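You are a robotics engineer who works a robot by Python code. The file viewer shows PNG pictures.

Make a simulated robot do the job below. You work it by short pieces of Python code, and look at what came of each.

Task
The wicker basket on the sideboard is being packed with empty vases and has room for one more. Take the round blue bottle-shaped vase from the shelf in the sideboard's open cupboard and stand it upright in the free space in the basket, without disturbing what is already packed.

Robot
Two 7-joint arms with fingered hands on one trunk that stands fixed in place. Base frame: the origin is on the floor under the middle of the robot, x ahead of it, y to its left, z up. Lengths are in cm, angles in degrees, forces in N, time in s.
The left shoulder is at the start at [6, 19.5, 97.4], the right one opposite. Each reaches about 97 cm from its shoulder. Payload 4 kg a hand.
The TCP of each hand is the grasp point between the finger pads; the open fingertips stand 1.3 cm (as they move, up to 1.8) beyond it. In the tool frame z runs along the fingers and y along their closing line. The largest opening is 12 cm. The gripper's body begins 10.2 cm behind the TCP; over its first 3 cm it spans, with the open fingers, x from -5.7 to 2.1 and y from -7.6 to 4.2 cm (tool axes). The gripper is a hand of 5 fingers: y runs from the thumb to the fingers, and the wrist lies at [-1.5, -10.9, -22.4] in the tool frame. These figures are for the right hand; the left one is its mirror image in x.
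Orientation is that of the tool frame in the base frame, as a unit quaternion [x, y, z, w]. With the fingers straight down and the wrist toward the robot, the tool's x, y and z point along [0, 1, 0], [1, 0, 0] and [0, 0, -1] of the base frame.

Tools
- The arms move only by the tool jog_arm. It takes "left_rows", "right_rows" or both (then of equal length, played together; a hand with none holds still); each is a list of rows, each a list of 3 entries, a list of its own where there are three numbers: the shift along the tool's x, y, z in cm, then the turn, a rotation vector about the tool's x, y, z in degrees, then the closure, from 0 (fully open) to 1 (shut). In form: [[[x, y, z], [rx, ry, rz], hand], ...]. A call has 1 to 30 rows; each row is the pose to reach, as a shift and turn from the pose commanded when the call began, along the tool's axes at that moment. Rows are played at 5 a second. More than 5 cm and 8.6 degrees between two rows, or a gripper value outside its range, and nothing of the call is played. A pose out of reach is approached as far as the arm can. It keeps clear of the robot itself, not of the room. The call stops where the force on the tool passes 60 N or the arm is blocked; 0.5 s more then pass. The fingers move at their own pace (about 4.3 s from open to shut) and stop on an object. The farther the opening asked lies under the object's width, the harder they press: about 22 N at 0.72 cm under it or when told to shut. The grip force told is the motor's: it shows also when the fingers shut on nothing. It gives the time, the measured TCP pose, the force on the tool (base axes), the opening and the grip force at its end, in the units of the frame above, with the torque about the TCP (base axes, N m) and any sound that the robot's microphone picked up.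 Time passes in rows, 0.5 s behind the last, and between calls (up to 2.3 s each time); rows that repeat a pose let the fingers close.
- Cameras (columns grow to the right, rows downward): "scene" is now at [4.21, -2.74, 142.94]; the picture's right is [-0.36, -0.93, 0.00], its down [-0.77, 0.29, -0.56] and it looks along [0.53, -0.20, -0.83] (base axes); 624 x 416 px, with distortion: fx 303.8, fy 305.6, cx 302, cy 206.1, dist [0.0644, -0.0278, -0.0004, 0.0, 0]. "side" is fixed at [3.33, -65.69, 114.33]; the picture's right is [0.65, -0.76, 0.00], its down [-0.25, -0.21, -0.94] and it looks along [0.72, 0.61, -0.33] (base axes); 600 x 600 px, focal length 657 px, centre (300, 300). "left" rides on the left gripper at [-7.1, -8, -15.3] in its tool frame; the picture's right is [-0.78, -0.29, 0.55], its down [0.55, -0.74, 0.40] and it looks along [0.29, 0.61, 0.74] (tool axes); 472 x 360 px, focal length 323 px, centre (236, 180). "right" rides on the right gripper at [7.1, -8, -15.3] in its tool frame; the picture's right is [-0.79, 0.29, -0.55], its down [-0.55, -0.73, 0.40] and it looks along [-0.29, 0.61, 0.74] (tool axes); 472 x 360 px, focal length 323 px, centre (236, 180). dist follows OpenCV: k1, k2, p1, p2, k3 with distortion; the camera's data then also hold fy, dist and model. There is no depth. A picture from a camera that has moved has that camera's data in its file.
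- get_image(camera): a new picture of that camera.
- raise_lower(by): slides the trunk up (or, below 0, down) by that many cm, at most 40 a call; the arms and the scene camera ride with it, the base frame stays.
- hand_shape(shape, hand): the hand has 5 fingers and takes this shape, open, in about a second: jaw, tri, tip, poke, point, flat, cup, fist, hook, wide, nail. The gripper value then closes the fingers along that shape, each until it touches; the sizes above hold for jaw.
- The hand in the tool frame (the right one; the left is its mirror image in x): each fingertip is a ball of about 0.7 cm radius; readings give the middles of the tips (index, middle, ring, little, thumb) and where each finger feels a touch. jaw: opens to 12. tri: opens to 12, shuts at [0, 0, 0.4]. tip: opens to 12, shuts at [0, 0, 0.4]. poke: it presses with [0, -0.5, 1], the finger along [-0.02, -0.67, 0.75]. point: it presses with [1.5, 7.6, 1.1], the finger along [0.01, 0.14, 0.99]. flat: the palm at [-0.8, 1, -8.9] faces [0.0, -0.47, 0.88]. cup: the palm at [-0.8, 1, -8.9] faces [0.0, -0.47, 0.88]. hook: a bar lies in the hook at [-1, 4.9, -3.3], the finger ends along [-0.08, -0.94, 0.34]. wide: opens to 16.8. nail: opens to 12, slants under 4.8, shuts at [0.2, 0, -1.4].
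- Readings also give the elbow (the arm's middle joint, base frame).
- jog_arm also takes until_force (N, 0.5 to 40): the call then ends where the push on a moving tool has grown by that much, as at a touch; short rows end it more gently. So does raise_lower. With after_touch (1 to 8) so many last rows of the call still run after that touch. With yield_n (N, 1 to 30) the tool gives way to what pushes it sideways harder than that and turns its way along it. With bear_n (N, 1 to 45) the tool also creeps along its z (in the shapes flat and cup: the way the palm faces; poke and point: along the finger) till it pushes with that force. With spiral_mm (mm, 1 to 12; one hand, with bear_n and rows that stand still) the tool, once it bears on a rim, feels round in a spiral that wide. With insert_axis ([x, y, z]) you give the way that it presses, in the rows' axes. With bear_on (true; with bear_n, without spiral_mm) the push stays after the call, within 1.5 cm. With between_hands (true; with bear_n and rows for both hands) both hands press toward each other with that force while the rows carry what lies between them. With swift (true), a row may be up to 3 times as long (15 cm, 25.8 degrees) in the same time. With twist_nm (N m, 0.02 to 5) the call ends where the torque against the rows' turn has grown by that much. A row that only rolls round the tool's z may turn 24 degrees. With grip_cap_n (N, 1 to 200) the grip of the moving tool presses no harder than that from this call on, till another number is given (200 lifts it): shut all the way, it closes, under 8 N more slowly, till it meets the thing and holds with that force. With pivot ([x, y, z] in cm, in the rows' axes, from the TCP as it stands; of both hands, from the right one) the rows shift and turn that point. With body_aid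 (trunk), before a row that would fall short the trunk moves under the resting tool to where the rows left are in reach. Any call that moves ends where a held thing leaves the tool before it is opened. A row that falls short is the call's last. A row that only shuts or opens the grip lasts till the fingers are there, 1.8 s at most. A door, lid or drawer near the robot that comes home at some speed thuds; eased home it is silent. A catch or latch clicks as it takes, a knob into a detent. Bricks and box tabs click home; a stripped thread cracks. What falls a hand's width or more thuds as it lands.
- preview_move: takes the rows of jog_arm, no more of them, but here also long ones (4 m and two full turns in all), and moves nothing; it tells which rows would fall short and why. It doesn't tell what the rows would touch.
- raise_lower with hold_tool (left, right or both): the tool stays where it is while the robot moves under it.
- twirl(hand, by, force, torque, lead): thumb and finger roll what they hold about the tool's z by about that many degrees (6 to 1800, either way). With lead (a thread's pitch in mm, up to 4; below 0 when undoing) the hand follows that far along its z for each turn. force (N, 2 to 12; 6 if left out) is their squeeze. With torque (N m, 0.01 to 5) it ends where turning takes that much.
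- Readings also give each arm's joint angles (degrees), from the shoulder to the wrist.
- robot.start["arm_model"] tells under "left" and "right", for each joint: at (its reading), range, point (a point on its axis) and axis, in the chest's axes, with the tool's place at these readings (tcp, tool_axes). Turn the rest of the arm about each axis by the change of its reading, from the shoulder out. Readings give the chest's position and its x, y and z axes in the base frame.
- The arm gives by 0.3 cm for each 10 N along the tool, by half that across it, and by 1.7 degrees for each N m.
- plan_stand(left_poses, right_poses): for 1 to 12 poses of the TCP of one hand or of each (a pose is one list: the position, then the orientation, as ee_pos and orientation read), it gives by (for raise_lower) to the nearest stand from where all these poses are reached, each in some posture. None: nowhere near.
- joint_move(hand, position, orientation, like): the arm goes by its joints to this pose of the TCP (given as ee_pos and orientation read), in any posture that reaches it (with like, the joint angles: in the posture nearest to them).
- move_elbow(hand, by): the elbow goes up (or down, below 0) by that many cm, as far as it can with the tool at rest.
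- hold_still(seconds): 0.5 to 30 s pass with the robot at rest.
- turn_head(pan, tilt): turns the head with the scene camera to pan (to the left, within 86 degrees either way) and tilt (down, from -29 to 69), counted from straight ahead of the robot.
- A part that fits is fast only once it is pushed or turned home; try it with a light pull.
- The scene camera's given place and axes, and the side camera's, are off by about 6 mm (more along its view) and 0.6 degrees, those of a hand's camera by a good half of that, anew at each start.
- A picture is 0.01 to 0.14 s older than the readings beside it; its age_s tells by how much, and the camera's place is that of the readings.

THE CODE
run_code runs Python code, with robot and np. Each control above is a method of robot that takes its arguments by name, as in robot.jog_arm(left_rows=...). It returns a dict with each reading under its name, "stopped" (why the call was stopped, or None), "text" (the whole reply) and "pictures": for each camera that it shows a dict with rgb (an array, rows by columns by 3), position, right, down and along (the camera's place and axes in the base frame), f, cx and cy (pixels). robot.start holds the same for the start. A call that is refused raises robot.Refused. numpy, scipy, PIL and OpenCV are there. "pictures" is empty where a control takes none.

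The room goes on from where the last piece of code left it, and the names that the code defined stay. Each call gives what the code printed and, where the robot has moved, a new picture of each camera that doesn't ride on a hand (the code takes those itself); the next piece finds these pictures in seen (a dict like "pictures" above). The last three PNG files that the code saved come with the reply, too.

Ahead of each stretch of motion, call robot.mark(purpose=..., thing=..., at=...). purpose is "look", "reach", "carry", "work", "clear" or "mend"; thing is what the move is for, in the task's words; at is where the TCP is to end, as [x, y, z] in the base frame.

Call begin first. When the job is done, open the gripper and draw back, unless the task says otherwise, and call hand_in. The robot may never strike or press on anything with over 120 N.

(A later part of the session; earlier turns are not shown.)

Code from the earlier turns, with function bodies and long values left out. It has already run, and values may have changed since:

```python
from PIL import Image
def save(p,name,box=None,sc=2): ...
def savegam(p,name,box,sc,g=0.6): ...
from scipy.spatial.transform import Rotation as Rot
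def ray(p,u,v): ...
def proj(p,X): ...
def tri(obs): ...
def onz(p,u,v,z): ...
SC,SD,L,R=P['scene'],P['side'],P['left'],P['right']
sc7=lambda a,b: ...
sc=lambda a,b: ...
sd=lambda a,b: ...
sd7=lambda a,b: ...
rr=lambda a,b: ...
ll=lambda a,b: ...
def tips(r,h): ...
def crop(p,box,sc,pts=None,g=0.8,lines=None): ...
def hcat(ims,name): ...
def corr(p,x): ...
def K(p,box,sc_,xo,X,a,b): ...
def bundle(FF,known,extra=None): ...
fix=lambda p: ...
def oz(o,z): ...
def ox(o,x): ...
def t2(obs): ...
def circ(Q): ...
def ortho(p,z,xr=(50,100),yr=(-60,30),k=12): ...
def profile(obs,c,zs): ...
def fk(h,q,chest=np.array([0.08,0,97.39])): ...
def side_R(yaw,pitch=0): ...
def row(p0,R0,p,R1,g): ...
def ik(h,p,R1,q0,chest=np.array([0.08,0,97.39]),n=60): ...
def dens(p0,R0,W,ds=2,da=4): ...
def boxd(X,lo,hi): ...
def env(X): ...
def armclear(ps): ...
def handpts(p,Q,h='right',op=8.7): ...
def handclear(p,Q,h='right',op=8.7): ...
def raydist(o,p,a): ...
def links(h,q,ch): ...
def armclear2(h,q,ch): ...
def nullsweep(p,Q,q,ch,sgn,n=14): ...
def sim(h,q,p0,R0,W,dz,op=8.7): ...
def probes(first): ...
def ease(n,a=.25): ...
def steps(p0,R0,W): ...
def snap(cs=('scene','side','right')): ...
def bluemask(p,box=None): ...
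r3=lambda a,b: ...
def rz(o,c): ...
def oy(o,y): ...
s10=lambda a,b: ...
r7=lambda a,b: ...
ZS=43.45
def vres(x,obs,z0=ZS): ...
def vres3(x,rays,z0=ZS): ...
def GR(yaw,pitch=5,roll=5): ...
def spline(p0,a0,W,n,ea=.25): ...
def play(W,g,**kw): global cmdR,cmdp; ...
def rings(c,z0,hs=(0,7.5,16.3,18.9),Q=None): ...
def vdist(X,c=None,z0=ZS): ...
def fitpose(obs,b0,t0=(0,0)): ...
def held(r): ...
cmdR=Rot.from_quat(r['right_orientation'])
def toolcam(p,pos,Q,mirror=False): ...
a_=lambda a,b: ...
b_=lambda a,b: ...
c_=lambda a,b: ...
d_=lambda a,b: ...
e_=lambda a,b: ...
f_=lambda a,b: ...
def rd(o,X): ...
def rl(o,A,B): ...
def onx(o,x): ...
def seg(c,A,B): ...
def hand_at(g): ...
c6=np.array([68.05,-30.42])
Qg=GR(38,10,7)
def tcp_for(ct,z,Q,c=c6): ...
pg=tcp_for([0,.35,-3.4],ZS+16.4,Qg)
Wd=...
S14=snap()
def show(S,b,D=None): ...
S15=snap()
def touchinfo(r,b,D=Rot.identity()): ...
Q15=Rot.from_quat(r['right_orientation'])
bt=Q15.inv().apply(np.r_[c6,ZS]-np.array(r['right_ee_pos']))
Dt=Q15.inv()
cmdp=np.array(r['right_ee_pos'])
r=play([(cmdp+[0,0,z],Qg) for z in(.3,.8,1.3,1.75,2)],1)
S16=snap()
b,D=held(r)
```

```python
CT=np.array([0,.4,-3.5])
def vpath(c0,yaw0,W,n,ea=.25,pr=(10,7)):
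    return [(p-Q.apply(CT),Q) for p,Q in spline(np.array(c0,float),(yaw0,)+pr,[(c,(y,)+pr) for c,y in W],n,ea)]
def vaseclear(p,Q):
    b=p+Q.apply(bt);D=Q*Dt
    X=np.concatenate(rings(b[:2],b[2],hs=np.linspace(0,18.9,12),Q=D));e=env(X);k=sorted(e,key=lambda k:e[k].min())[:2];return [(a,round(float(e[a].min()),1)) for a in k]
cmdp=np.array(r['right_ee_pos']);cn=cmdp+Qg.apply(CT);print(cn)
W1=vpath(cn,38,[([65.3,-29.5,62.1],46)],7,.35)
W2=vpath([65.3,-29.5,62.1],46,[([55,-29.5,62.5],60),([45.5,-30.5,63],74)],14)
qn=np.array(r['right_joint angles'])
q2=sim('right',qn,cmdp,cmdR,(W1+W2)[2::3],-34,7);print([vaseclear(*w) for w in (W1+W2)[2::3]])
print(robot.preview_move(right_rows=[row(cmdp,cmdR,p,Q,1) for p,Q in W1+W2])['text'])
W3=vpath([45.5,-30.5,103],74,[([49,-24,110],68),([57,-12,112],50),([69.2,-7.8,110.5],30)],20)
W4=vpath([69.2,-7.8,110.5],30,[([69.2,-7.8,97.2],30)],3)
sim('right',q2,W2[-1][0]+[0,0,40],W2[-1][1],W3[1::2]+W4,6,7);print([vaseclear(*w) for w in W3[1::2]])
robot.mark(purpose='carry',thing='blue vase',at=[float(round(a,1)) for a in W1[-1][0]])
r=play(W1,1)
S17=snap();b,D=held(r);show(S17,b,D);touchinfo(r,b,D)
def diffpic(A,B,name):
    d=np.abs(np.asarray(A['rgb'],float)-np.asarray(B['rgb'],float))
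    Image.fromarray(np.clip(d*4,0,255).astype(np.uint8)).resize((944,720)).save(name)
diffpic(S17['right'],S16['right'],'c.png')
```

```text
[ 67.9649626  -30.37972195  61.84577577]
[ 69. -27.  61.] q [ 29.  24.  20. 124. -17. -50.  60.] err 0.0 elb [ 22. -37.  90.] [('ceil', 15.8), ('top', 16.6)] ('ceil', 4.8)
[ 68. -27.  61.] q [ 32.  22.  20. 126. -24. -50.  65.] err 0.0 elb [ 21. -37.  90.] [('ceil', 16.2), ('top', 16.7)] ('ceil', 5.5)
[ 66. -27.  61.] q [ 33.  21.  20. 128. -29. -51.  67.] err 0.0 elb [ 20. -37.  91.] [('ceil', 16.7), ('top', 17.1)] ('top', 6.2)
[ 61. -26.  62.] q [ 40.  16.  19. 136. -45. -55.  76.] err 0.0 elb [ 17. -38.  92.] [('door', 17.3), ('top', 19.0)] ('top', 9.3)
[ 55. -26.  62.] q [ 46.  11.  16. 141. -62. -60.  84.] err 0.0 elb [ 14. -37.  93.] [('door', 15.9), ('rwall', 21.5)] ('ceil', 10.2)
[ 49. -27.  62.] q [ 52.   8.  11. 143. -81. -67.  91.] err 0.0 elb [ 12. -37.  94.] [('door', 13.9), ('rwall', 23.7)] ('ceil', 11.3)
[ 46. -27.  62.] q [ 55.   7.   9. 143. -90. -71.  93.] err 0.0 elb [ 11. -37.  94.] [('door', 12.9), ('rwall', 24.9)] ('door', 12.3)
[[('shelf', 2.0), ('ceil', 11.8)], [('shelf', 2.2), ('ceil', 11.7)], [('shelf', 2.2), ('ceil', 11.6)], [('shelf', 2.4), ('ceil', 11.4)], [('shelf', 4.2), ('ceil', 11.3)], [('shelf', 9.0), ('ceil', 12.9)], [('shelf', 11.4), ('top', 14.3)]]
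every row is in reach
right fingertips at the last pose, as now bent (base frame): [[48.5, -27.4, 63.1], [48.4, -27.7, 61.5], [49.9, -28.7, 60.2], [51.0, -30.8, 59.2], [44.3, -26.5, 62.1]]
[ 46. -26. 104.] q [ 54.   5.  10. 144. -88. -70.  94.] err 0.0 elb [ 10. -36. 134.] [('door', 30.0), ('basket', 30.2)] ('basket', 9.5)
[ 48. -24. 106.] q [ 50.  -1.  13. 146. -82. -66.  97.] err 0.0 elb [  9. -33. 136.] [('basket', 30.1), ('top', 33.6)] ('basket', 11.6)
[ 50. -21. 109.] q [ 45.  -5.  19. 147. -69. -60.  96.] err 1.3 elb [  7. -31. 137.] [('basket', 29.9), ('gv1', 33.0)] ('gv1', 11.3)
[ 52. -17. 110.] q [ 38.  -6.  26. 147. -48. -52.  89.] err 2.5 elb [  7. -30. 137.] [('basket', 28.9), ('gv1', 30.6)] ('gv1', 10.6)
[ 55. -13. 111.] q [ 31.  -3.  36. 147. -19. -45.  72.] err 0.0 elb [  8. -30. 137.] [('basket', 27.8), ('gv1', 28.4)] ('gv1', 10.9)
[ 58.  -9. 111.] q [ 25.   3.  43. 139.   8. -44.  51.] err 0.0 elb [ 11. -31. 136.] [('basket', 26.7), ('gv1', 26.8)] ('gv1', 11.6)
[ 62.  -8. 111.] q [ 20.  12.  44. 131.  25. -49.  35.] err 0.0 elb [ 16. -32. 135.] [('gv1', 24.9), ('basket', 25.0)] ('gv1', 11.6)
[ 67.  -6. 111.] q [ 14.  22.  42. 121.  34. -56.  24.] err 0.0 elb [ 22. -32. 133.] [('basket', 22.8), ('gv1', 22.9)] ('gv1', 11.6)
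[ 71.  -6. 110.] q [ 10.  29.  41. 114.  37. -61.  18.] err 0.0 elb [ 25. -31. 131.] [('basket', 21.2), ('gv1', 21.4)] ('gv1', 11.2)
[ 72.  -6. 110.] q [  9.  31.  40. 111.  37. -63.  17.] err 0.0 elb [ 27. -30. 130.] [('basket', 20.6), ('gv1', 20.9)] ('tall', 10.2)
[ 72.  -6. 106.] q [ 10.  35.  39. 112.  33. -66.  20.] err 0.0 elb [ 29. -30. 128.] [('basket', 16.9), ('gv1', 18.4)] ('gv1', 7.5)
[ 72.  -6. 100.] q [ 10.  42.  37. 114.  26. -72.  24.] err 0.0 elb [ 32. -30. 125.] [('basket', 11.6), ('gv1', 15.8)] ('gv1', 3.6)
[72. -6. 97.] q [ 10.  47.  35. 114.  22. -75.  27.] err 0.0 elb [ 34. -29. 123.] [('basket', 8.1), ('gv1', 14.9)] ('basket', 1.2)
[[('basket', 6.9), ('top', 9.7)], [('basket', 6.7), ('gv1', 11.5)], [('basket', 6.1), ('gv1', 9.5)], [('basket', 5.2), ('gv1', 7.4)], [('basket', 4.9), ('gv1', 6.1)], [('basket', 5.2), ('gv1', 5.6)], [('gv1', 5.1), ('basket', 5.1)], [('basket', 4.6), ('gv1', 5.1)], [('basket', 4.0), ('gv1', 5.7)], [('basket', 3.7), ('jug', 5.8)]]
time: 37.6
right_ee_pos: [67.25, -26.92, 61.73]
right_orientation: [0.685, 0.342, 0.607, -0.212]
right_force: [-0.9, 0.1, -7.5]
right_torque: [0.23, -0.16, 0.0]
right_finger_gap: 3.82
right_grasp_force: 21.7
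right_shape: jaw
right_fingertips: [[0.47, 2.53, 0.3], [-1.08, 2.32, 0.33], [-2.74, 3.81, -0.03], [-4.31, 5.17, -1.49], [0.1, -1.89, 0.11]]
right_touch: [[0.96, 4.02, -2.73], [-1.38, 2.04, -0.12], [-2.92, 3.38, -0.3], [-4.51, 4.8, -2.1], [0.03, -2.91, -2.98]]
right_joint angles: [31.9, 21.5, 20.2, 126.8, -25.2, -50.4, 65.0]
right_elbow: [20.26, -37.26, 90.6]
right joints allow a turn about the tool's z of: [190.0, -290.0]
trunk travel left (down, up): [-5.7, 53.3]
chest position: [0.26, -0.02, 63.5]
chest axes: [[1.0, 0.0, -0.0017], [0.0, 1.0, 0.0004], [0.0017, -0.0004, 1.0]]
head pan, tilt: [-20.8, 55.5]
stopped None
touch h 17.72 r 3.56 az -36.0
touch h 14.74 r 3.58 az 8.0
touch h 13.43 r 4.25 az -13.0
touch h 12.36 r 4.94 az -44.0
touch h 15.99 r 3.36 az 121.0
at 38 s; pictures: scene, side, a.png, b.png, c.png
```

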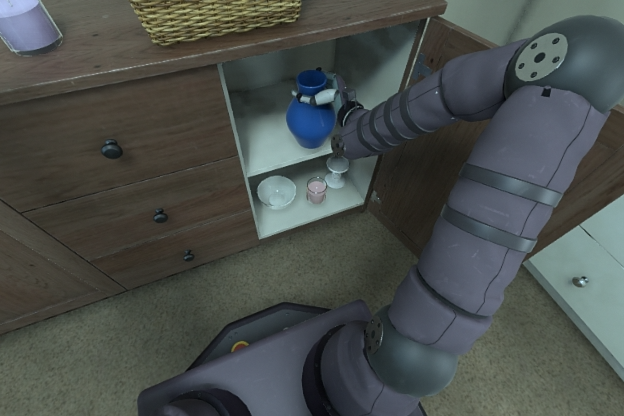

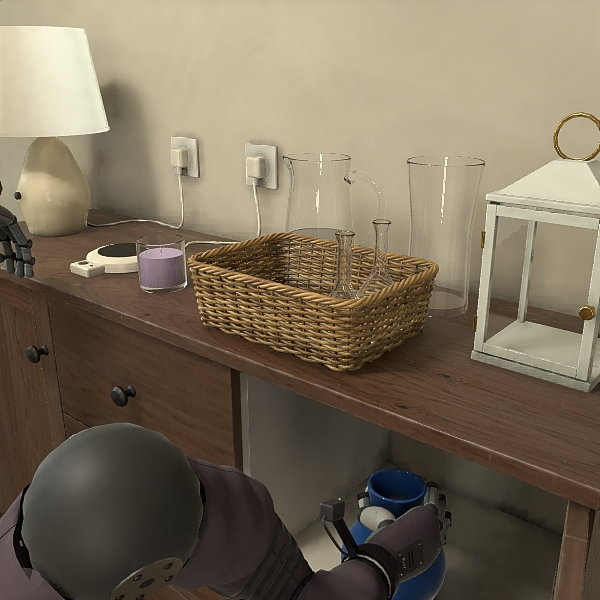

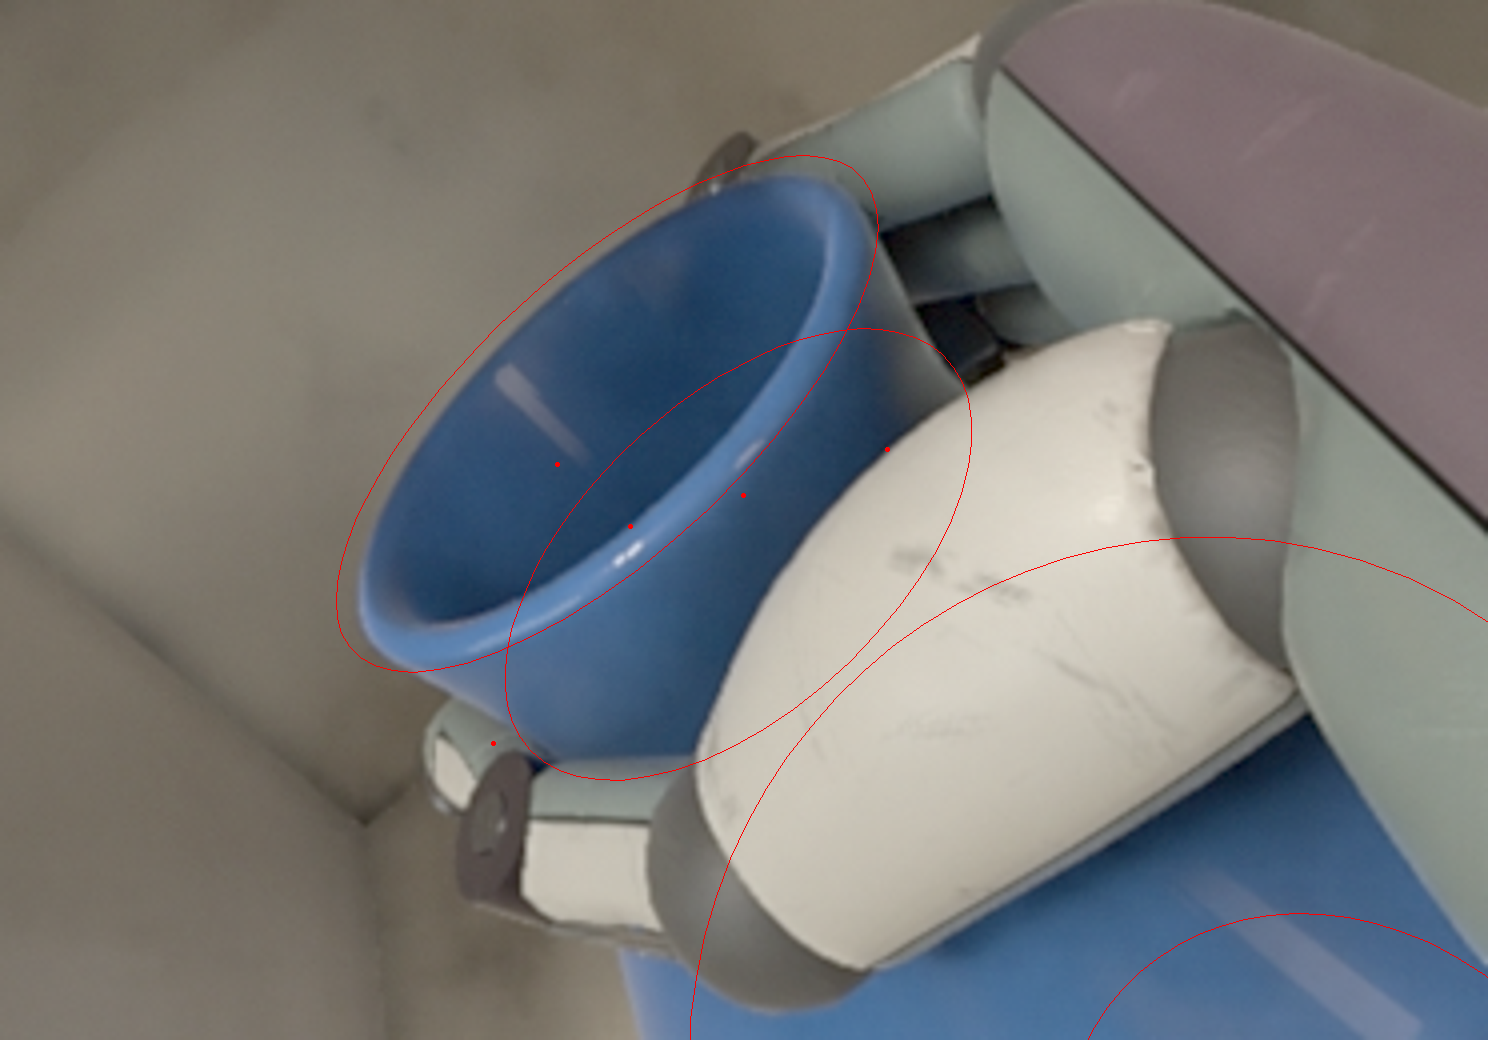

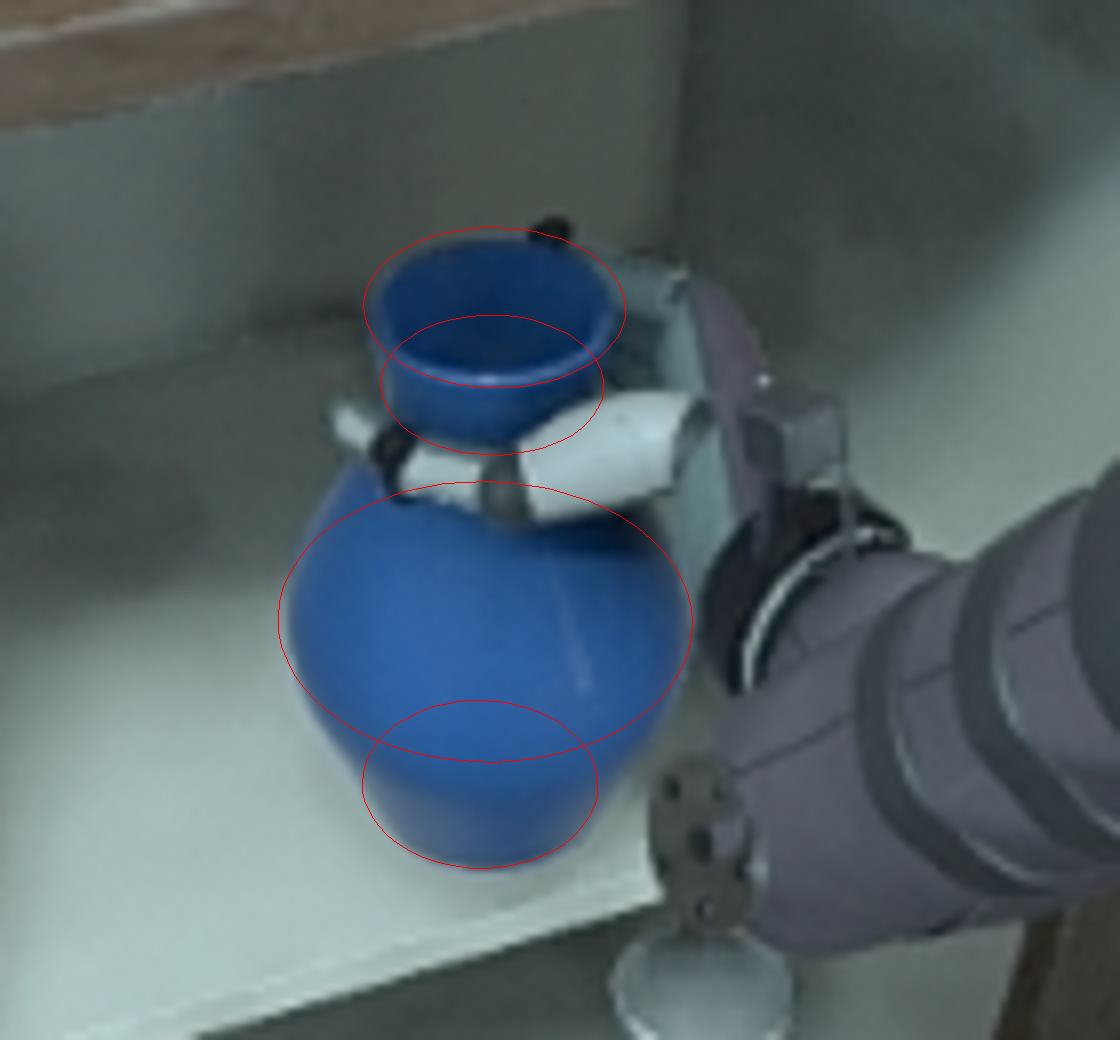

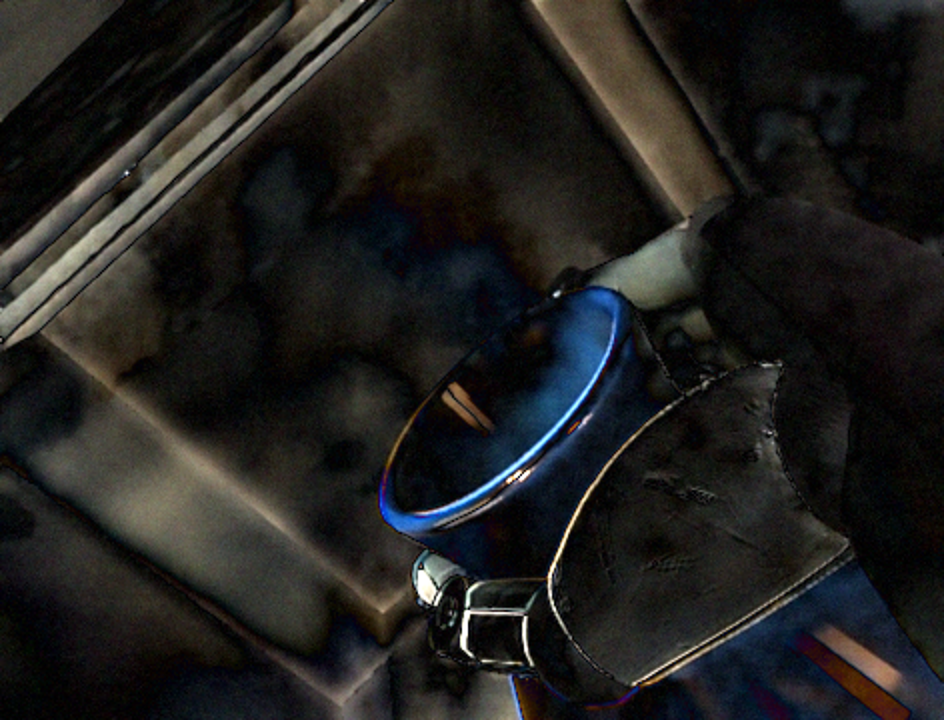

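```python
cmdp=np.array(r['right_ee_pos']);cn=cmdp+cmdR.apply(CT)
W2=vpath(cn,46,[([55,-30,62.8],60),([45.7,-31.5,63.5],76)],15,.3)
print(steps(cmdp,cmdR,W2));sim('right',np.array(r['right_joint angles']),cmdp,cmdR,W2[4::5],-34,7)
pv=robot.preview_move(right_rows=[row(cmdp,cmdR,p,Q,1) for p,Q in W2])['text'];print(pv)
if pv.startswith('every row'):
    robot.mark(purpose='carry',thing='blue vase',at=[float(round(a,1)) for a in W2[-1][0]])
    r=play(W2,1)
    S18=snap();b,D=held(r);touchinfo(r,b,D);print(b,D.apply([0,0,1]))
    crop(fix(S18['right']),(100,100,472,360),4,tips(r,'right'),g=.6,lines=rings(b[:2],b[2],Q=D)).save('a.png')
    crop(fix(S18['scene']),(280,90,440,240),7,lines=rings(b[:2],b[2],Q=D)).save('b.png')
```

```text
(np.float64(1.91), np.float64(2.92))
[ 61. -27.  62.] q [ 39.  16.  19. 135. -42. -54.  75.] err 0.0 elb [ 17. -37.  92.] [('door', 17.3), ('top', 18.5)] ('top', 8.7)
[ 52. -27.  62.] q [ 50.   9.  13. 141. -74. -64.  89.] err 0.0 elb [ 13. -37.  93.] [('door', 14.0), ('rwall', 21.9)] ('ceil', 10.2)
[ 46. -28.  63.] q [ 56.   7.   8. 140. -94. -72.  96.] err 0.0 elb [ 11. -37.  94.] [('door', 11.2), ('rwall', 23.8)] ('door', 11.2)
every row is in reach
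right fingertips at the last pose, as now bent (base frame): [[48.7, -28.2, 63.3], [48.7, -28.4, 61.7], [50.2, -29.4, 60.4], [51.3, -31.4, 59.3], [44.5, -27.4, 62.4]]
time: 41.2
right_ee_pos: [46.23, -27.97, 62.6]
right_orientation: [0.572, 0.508, 0.53, -0.366]
right_force: [0.0, 0.2, -7.7]
right_torque: [0.27, -0.05, -0.02]
right_finger_gap: 3.81
right_grasp_force: 21.9
right_shape: jaw
right_fingertips: [[0.47, 2.53, 0.3], [-1.08, 2.32, 0.33], [-2.71, 3.74, -0.09], [-4.29, 5.19, -1.6], [0.1, -1.89, 0.11]]
right_touch: [[0.86, 3.98, -2.8], [-1.38, 2.04, -0.13], [-3.0, 3.43, -0.11], [-4.49, 4.81, -2.14], [-0.04, -2.89, -3.0]]
right_joint angles: [54.1, 7.7, 7.1, 140.5, -93.9, -72.3, 95.8]
right_elbow: [11.32, -37.73, 93.62]
right joints allow a turn about the tool's z of: [50.0, -290.0]
trunk travel left (down, up): [-5.7, 53.3]
chest position: [0.22, -0.03, 63.5]
chest axes: [[1.0, 0.0, -0.0012], [0.0, 1.0, 0.0006], [0.0012, -0.0006, 1.0]]
head pan, tilt: [-20.8, 55.5]
stopped None
touch h 17.63 r 3.51 az -37.0
touch h 14.74 r 3.57 az 8.0
touch h 13.32 r 4.41 az -11.0
touch h 12.39 r 4.94 az -45.0
touch h 15.93 r 3.33 az 121.0
[ 45.7697359  -31.36089124  46.78375792] [ 0.0045261  -0.00239405  0.99998689]
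at 41 s; pictures: scene, side, a.png, b.png
```

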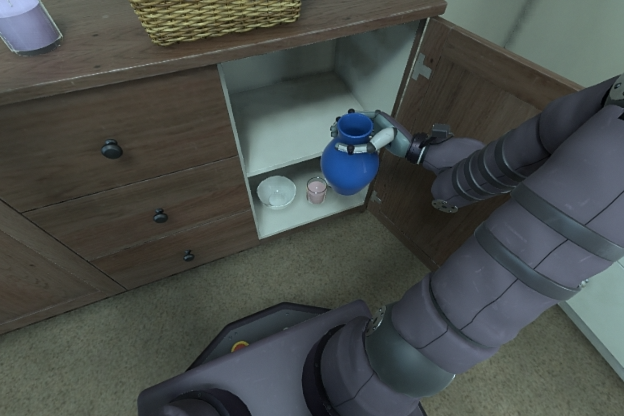

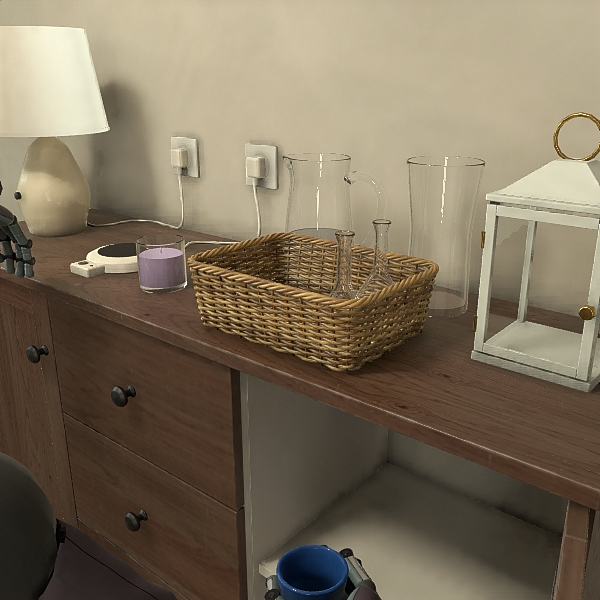

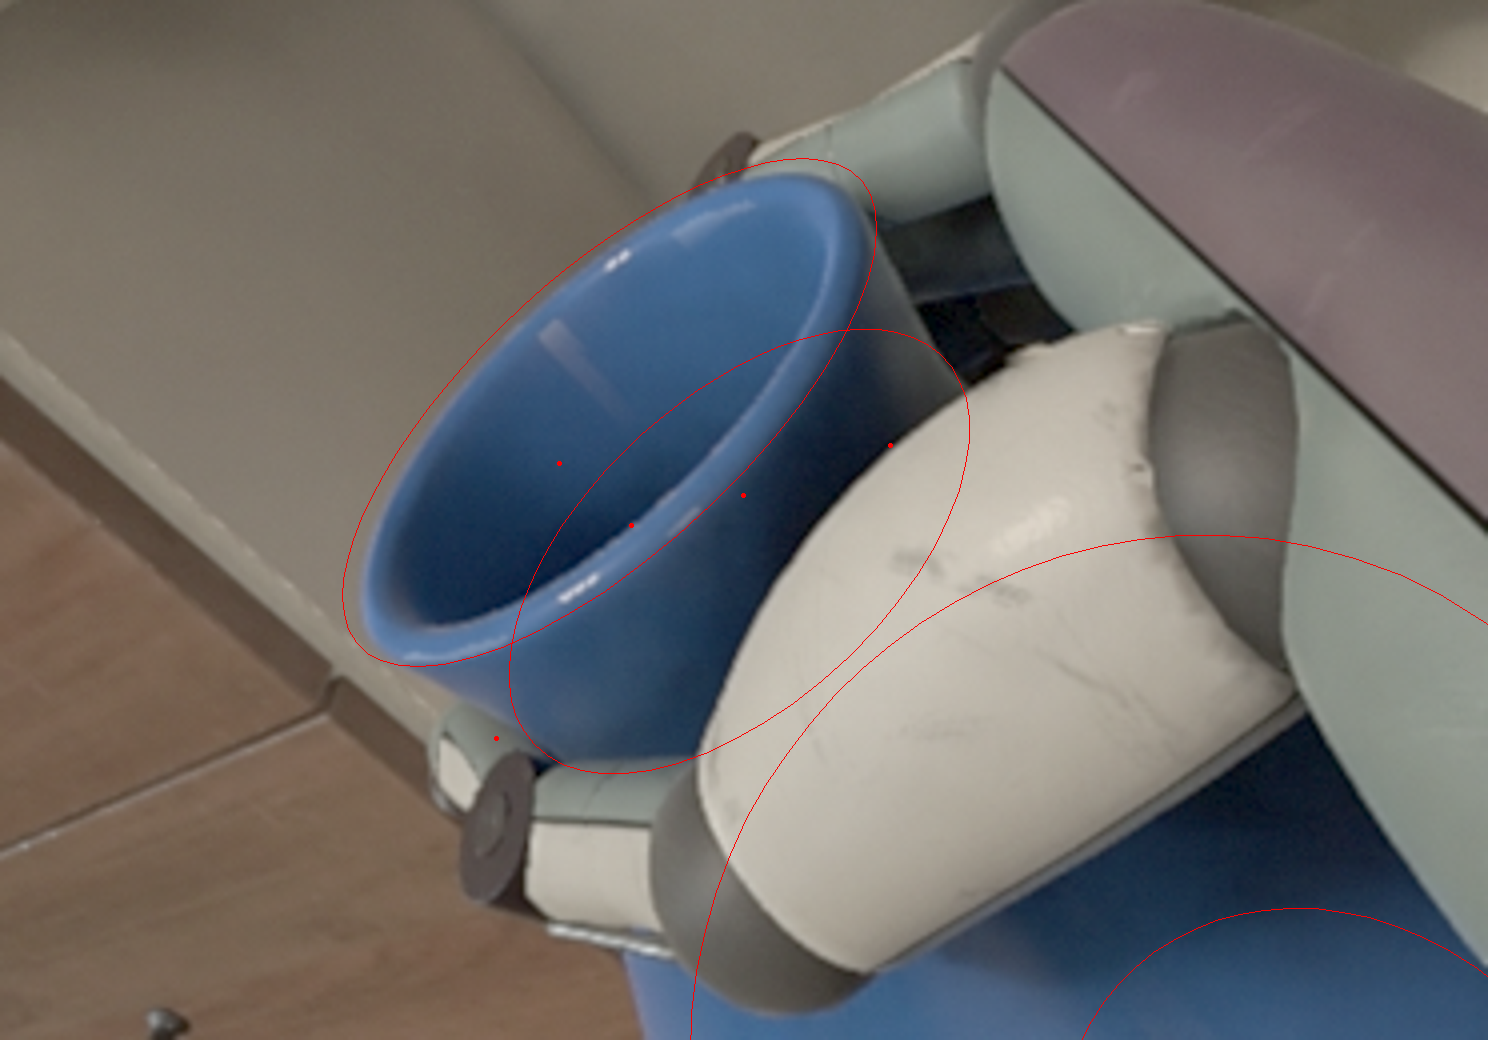

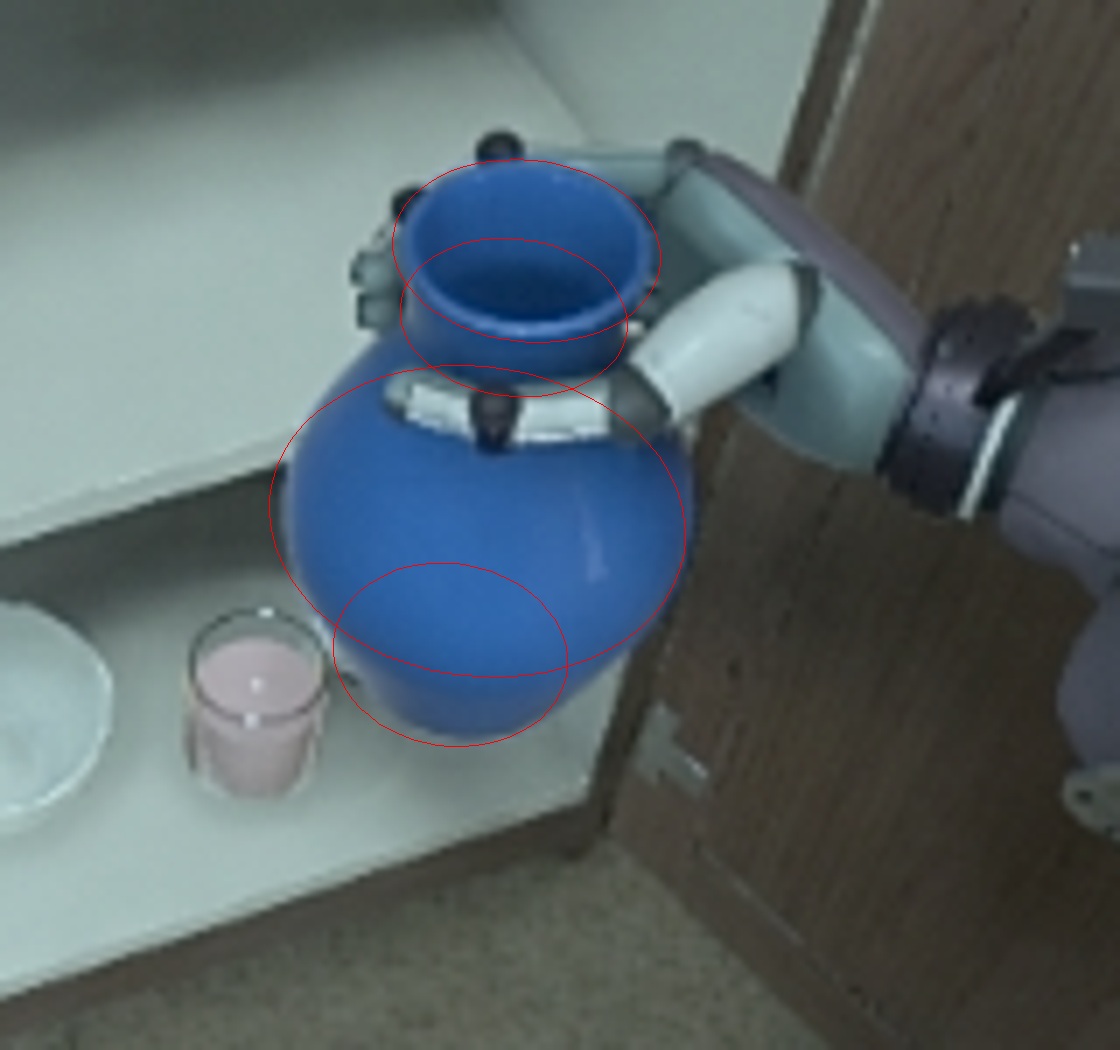

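```python
robot.mark(purpose='carry',thing='blue vase',at=[46.2,-28,102.6])
r=robot.raise_lower(by=40)
print('\n'.join(l for l in r['text'].split('\n') if not l.startswith('left') or 'pos' in l))
S19=snap();b,D=held(r);touchinfo(r,b,D);print(b,D.apply([0,0,1]))
crop(fix(S19['right']),(100,100,472,360),4,tips(r,'right'),g=.6,lines=rings(b[:2],b[2],Q=D)).save('a.png')
crop(fix(S19['side']),(160,150,520,480),4,g=.7,lines=rings(b[:2],b[2],Q=D)).save('b.png')
hcat([ortho(p,90,(55,95),(-30,10),18) for p in (SC,S19['scene'])],'c.png')
```

```text
time: 46.5
left_ee_pos: [47.88, 32.06, 123.05]
right_ee_pos: [46.36, -28.05, 102.57]
right_orientation: [0.573, 0.507, 0.53, -0.366]
right_force: [0.6, -0.4, -7.1]
right_torque: [0.29, -0.04, -0.01]
right_finger_gap: 3.79
right_grasp_force: 22.0
right_shape: jaw
right_fingertips: [[0.62, 2.54, 0.38], [-1.08, 2.32, 0.33], [-2.81, 3.78, -0.03], [-4.33, 5.1, -1.5], [0.08, -2.06, 0.19]]
right_touch: [[0.93, 4.07, -2.89], [-1.44, 1.99, -0.1], [-2.97, 3.35, -0.3], [-4.32, 4.92, -2.08], [0.05, -3.0, -3.03]]
right_joint angles: [55.0, 7.9, 8.0, 140.5, -94.0, -72.2, 95.6]
right_elbow: [11.06, -37.51, 133.32]
trunk travel left (down, up): [-45.7, 13.3]
chest position: [0.12, -0.06, 103.47]
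chest axes: [[1.0, 0.0, -0.0012], [0.0, 1.0, 0.0005], [0.0012, -0.0005, 1.0]]
head pan, tilt: [-20.8, 55.5]
touch h 17.72 r 3.57 az -39.0
touch h 14.67 r 3.56 az 9.0
touch h 13.38 r 4.23 az -13.0
touch h 12.56 r 5.04 az -44.0
touch h 16.0 r 3.44 az 122.0
[ 45.86408135 -31.43467183  86.75350351] [ 0.00631223 -0.00273369  0.99997634]
at 47 s; pictures: scene, side, a.png, b.png, c.png
```

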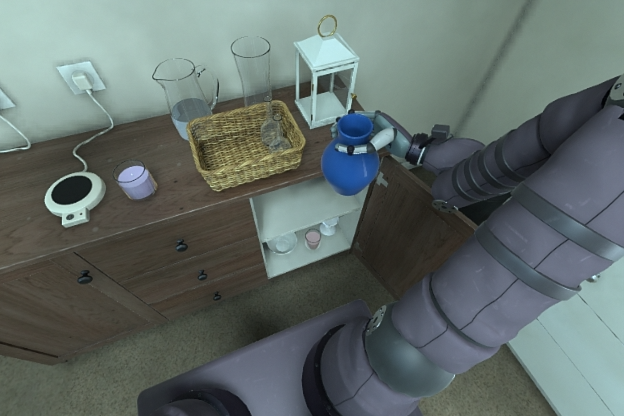

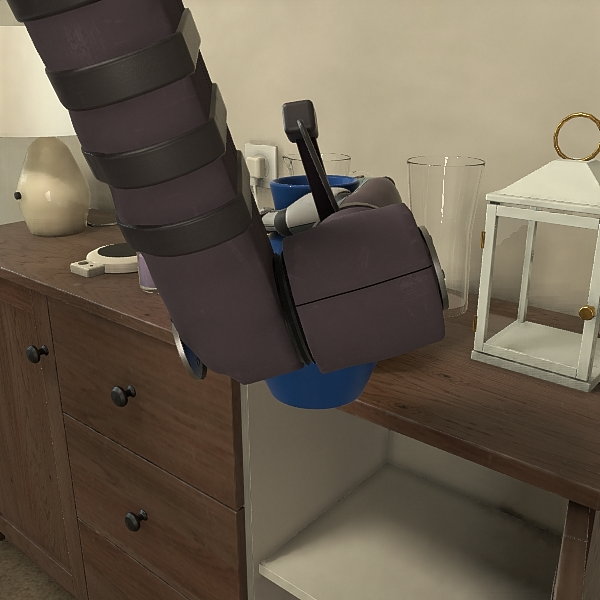

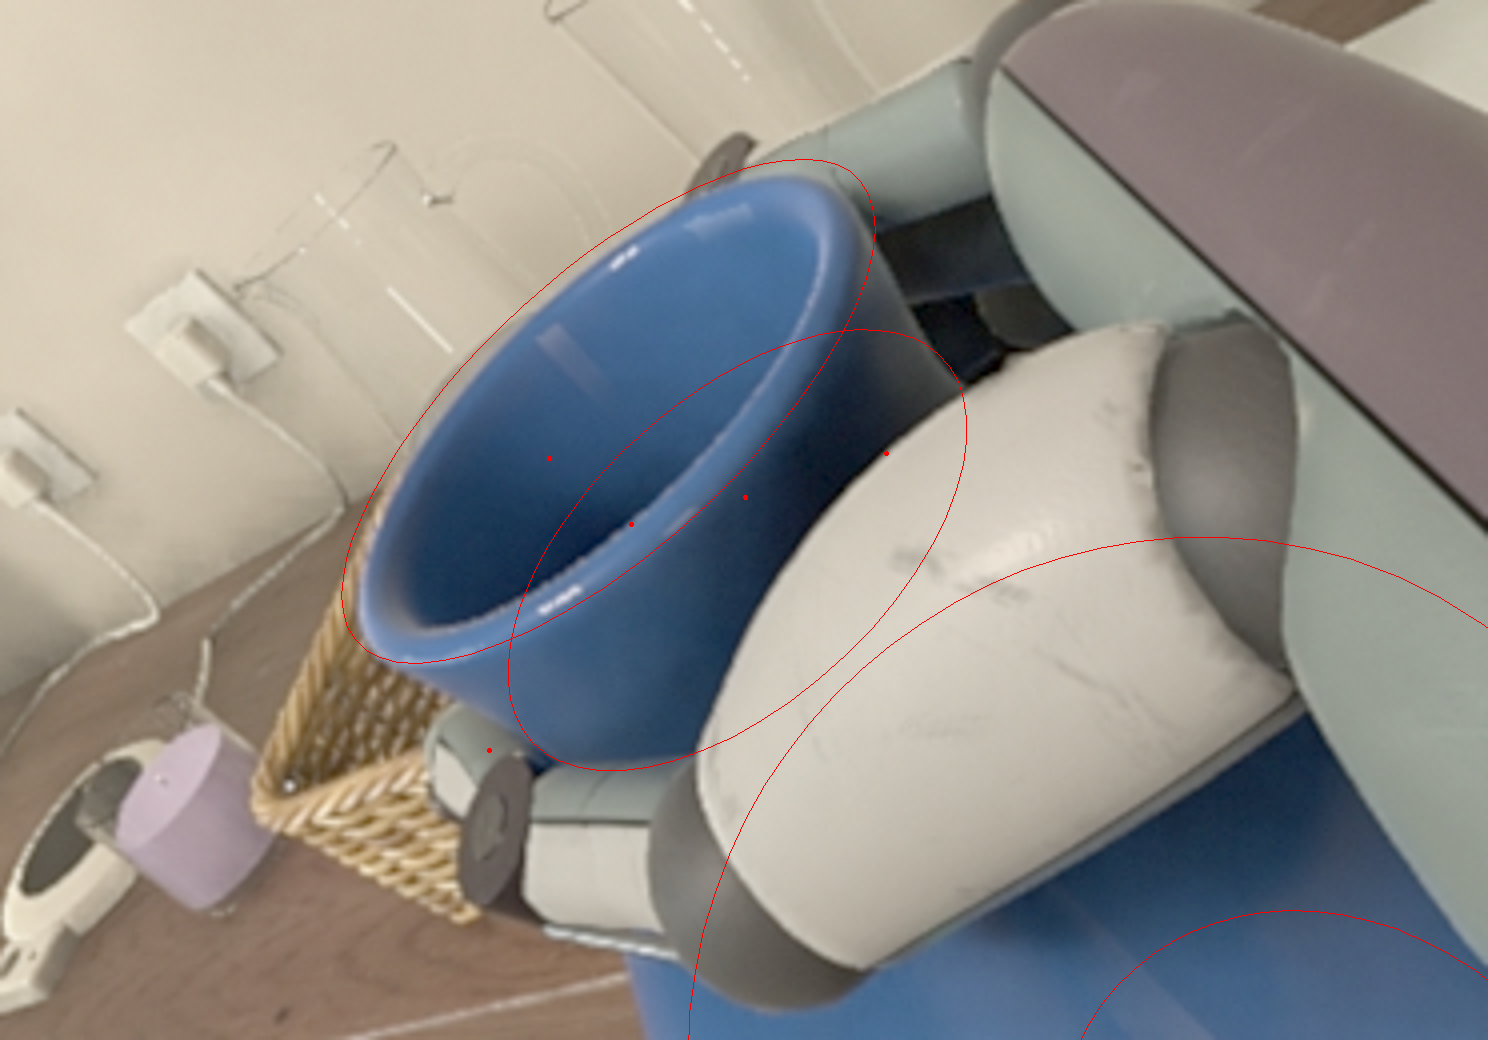

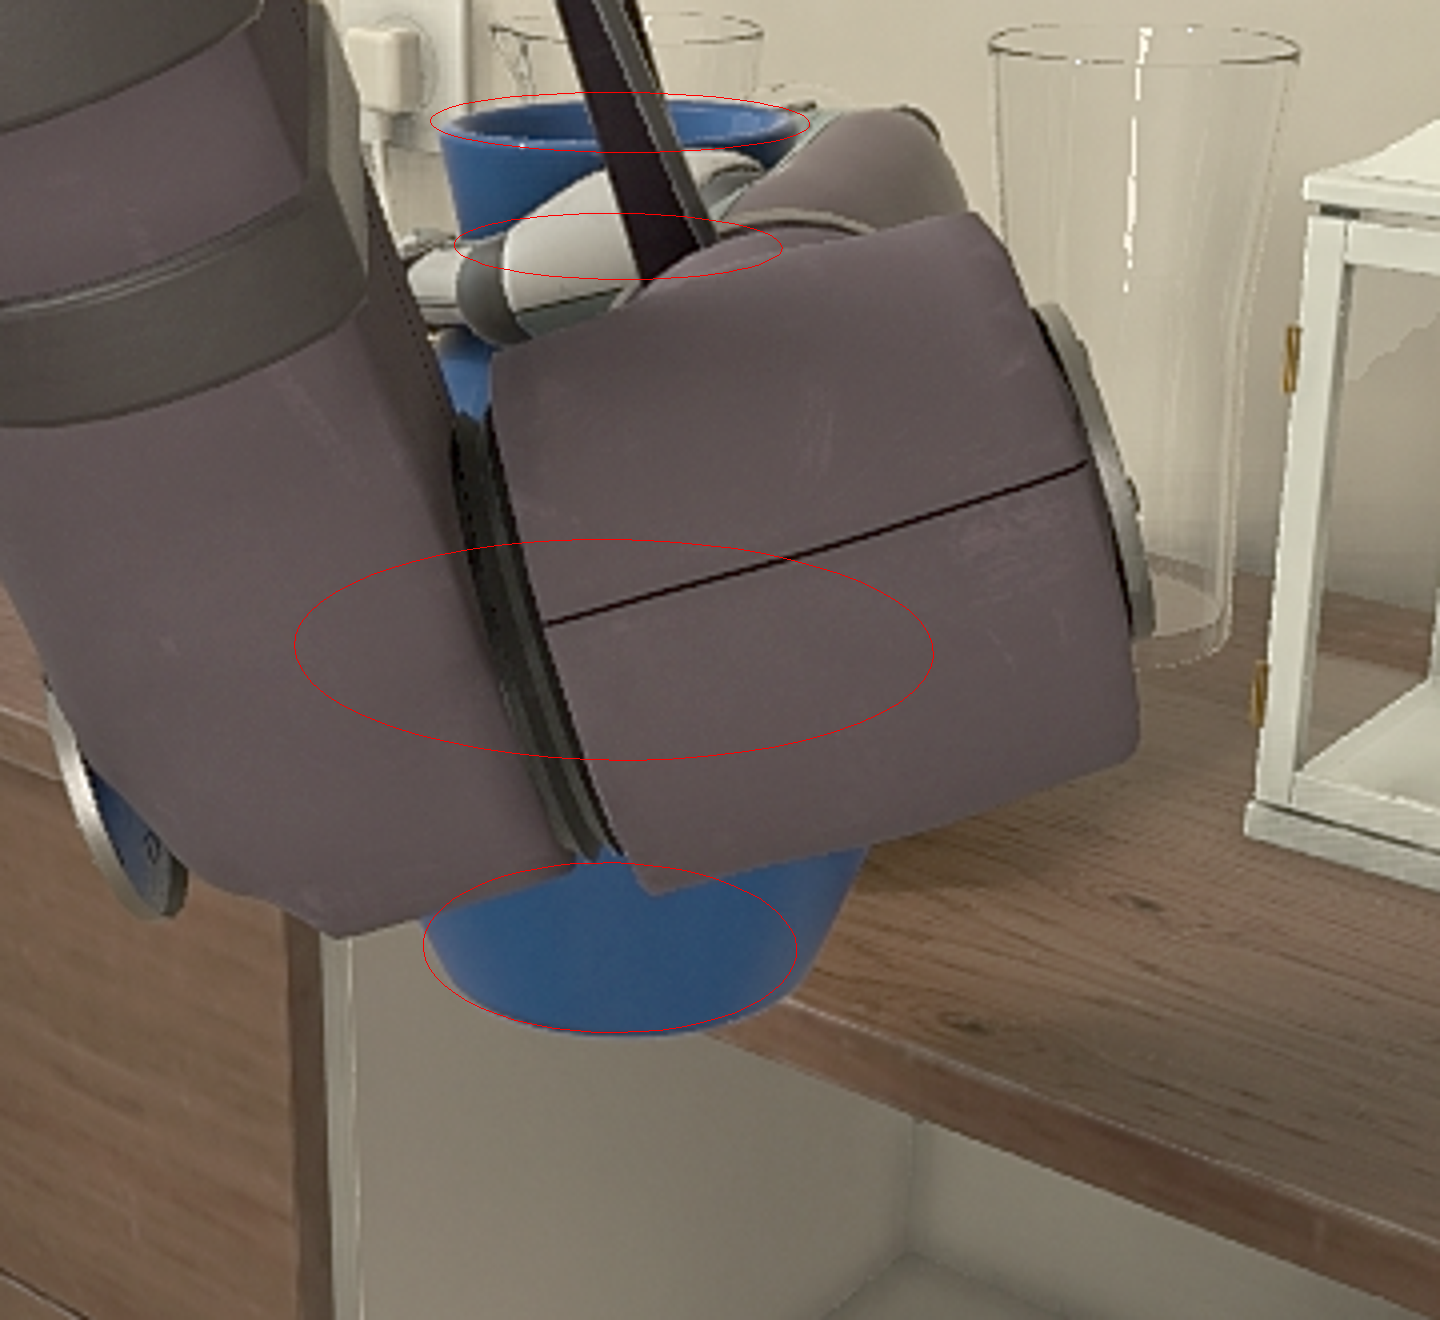

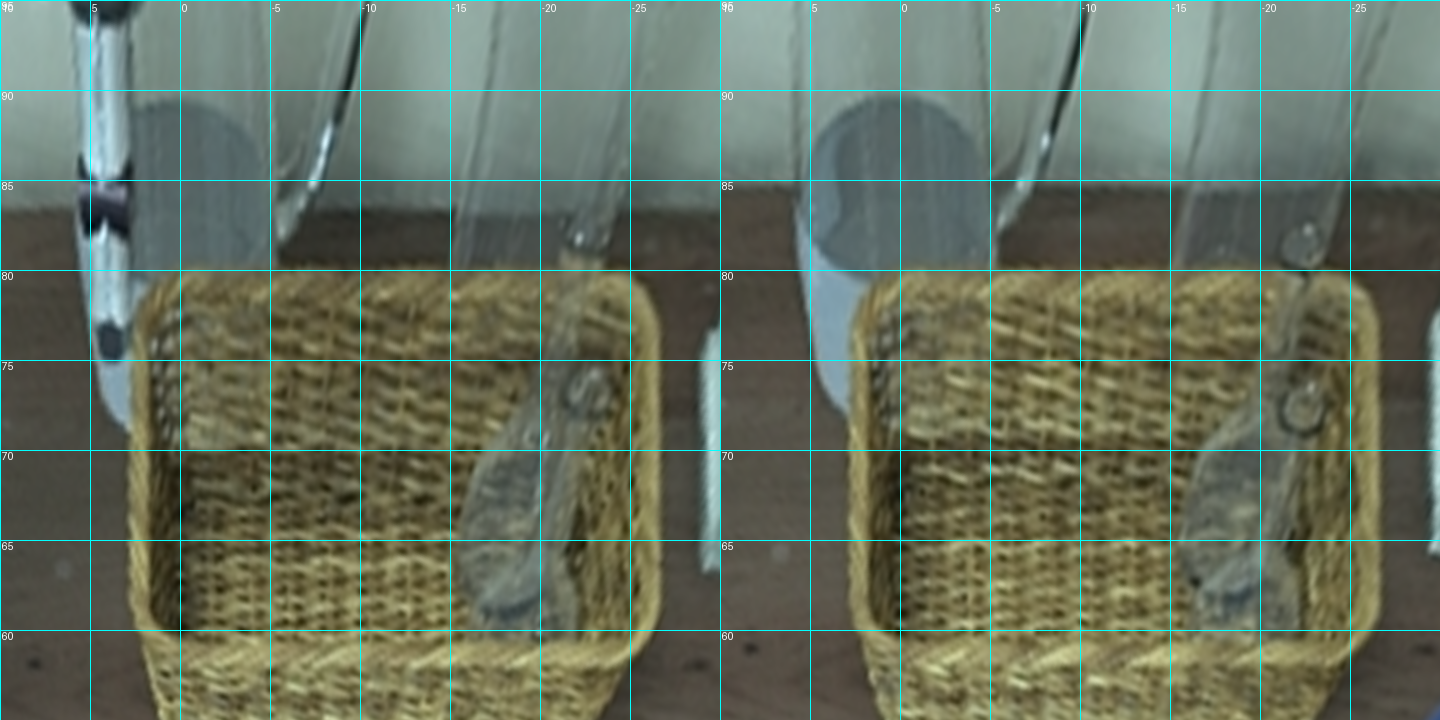

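```python
cmdp=np.array(r['right_ee_pos']);cn=cmdp+cmdR.apply(CT);qn=np.array(r['right_joint angles']);print(cn)
tgt=[69.2,-7.8]
W3=vpath(cn,76,[([50.5,-25.5,107.3],73),([55.5,-15.5,110.3],60),([62,-9,110.8],45),(tgt+[109.5],32)],22,.25)
W4=vpath(tgt+[109.5],32,[(tgt+[97.2],32)],3)
print(steps(cmdp,cmdR,W3))
sim('right',qn,cmdp,cmdR,W3[1::2]+W4,6,7);print([vaseclear(*w) for w in W3[1::2]])
print(robot.preview_move(right_rows=[row(cmdp,cmdR,p,Q,1) for p,Q in W3+W4])['text'])
```

```text
[ 45.91341022 -31.48227559 103.22577577]
(np.float64(2.26), np.float64(3.5))
[ 47. -27. 103.] q [ 54.   7.   9. 140. -92. -71.  96.] err 0.0 elb [ 11. -37. 134.] [('door', 28.8), ('basket', 29.9)] ('basket', 9.0)
[ 49. -25. 105.] q [ 51.   6.  12. 141. -87. -68.  97.] err 0.0 elb [ 11. -36. 134.] [('basket', 28.6), ('door', 30.9)] ('basket', 9.6)
[ 51. -22. 107.] q [ 46.   3.  16. 143. -77. -62.  96.] err 0.0 elb [ 11. -35. 135.] [('basket', 26.9), ('gv1', 31.0)] ('gv1', 8.7)
[ 53. -19. 108.] q [ 41.   2.  21. 145. -63. -56.  92.] err 0.0 elb [ 10. -33. 136.] [('basket', 25.8), ('gv1', 28.6)] ('gv1', 8.0)
[ 55. -15. 109.] q [ 34.   1.  28. 145. -41. -49.  82.] err 0.0 elb [ 10. -32. 136.] [('basket', 25.5), ('gv1', 26.9)] ('gv1', 8.7)
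[ 58. -11. 110.] q [ 27.   3.  34. 142. -17. -45.  67.] err 0.0 elb [ 12. -32. 136.] [('basket', 25.2), ('gv1', 25.4)] ('gv1', 9.7)
[ 61.  -8. 110.] q [ 19.   9.  37. 136.   7. -45.  49.] err 0.0 elb [ 15. -32. 135.] [('gv1', 24.2), ('basket', 24.3)] ('gv1', 10.4)
[ 64.  -6. 110.] q [ 13.  16.  37. 128.  23. -49.  35.] err 0.0 elb [ 19. -31. 134.] [('gv1', 23.1), ('basket', 23.1)] ('gv1', 10.9)
[ 68.  -6. 110.] q [  9.  23.  36. 120.  31. -55.  27.] err 0.0 elb [ 23. -30. 133.] [('basket', 21.5), ('gv1', 21.6)] ('gv1', 10.7)
[ 71.  -6. 109.] q [  6.  28.  35. 114.  34. -59.  23.] err 0.0 elb [ 25. -29. 131.] [('basket', 20.2), ('gv1', 20.4)] ('gv1', 10.3)
[ 72.  -6. 109.] q [  5.  30.  34. 112.  35. -60.  21.] err 0.0 elb [ 26. -29. 131.] [('basket', 19.7), ('gv1', 19.9)] ('gv2', 10.0)
[ 72.  -6. 105.] q [  6.  34.  33. 113.  31. -64.  24.] err 0.0 elb [ 28. -29. 129.] [('basket', 16.2), ('gv1', 17.7)] ('gv1', 7.0)
[ 72.  -6. 100.] q [  6.  41.  31. 114.  25. -69.  28.] err 0.0 elb [ 31. -29. 126.] [('basket', 11.3), ('gv1', 15.3)] ('gv1', 3.1)
[72. -6. 97.] q [  7.  45.  30. 114.  21. -72.  30.] err 0.0 elb [ 33. -28. 124.] [('basket', 8.1), ('gv1', 14.5)] ('basket', 1.2)
[[('basket', 6.4), ('top', 9.0)], [('basket', 5.0), ('top', 9.5)], [('basket', 3.6), ('gv1', 7.8)], [('basket', 2.6), ('gv1', 5.5)], [('basket', 3.0), ('gv1', 4.5)], [('basket', 3.6), ('gv1', 4.0)], [('basket', 3.9), ('gv1', 4.4)], [('basket', 4.0), ('gv1', 4.9)], [('basket', 3.6), ('gv1', 5.1)], [('basket', 3.0), ('gv1', 5.5)], [('basket', 2.7), ('gv1', 5.6)]]
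every row is in reach
right fingertips at the last pose, as now bent (base frame): [[73.7, -7.4, 97.5], [73.3, -7.6, 95.8], [73.7, -9.2, 94.4], [73.1, -11.5, 93.3], [71.0, -3.8, 96.5]]
at 47 s; pictures: scene, side
```

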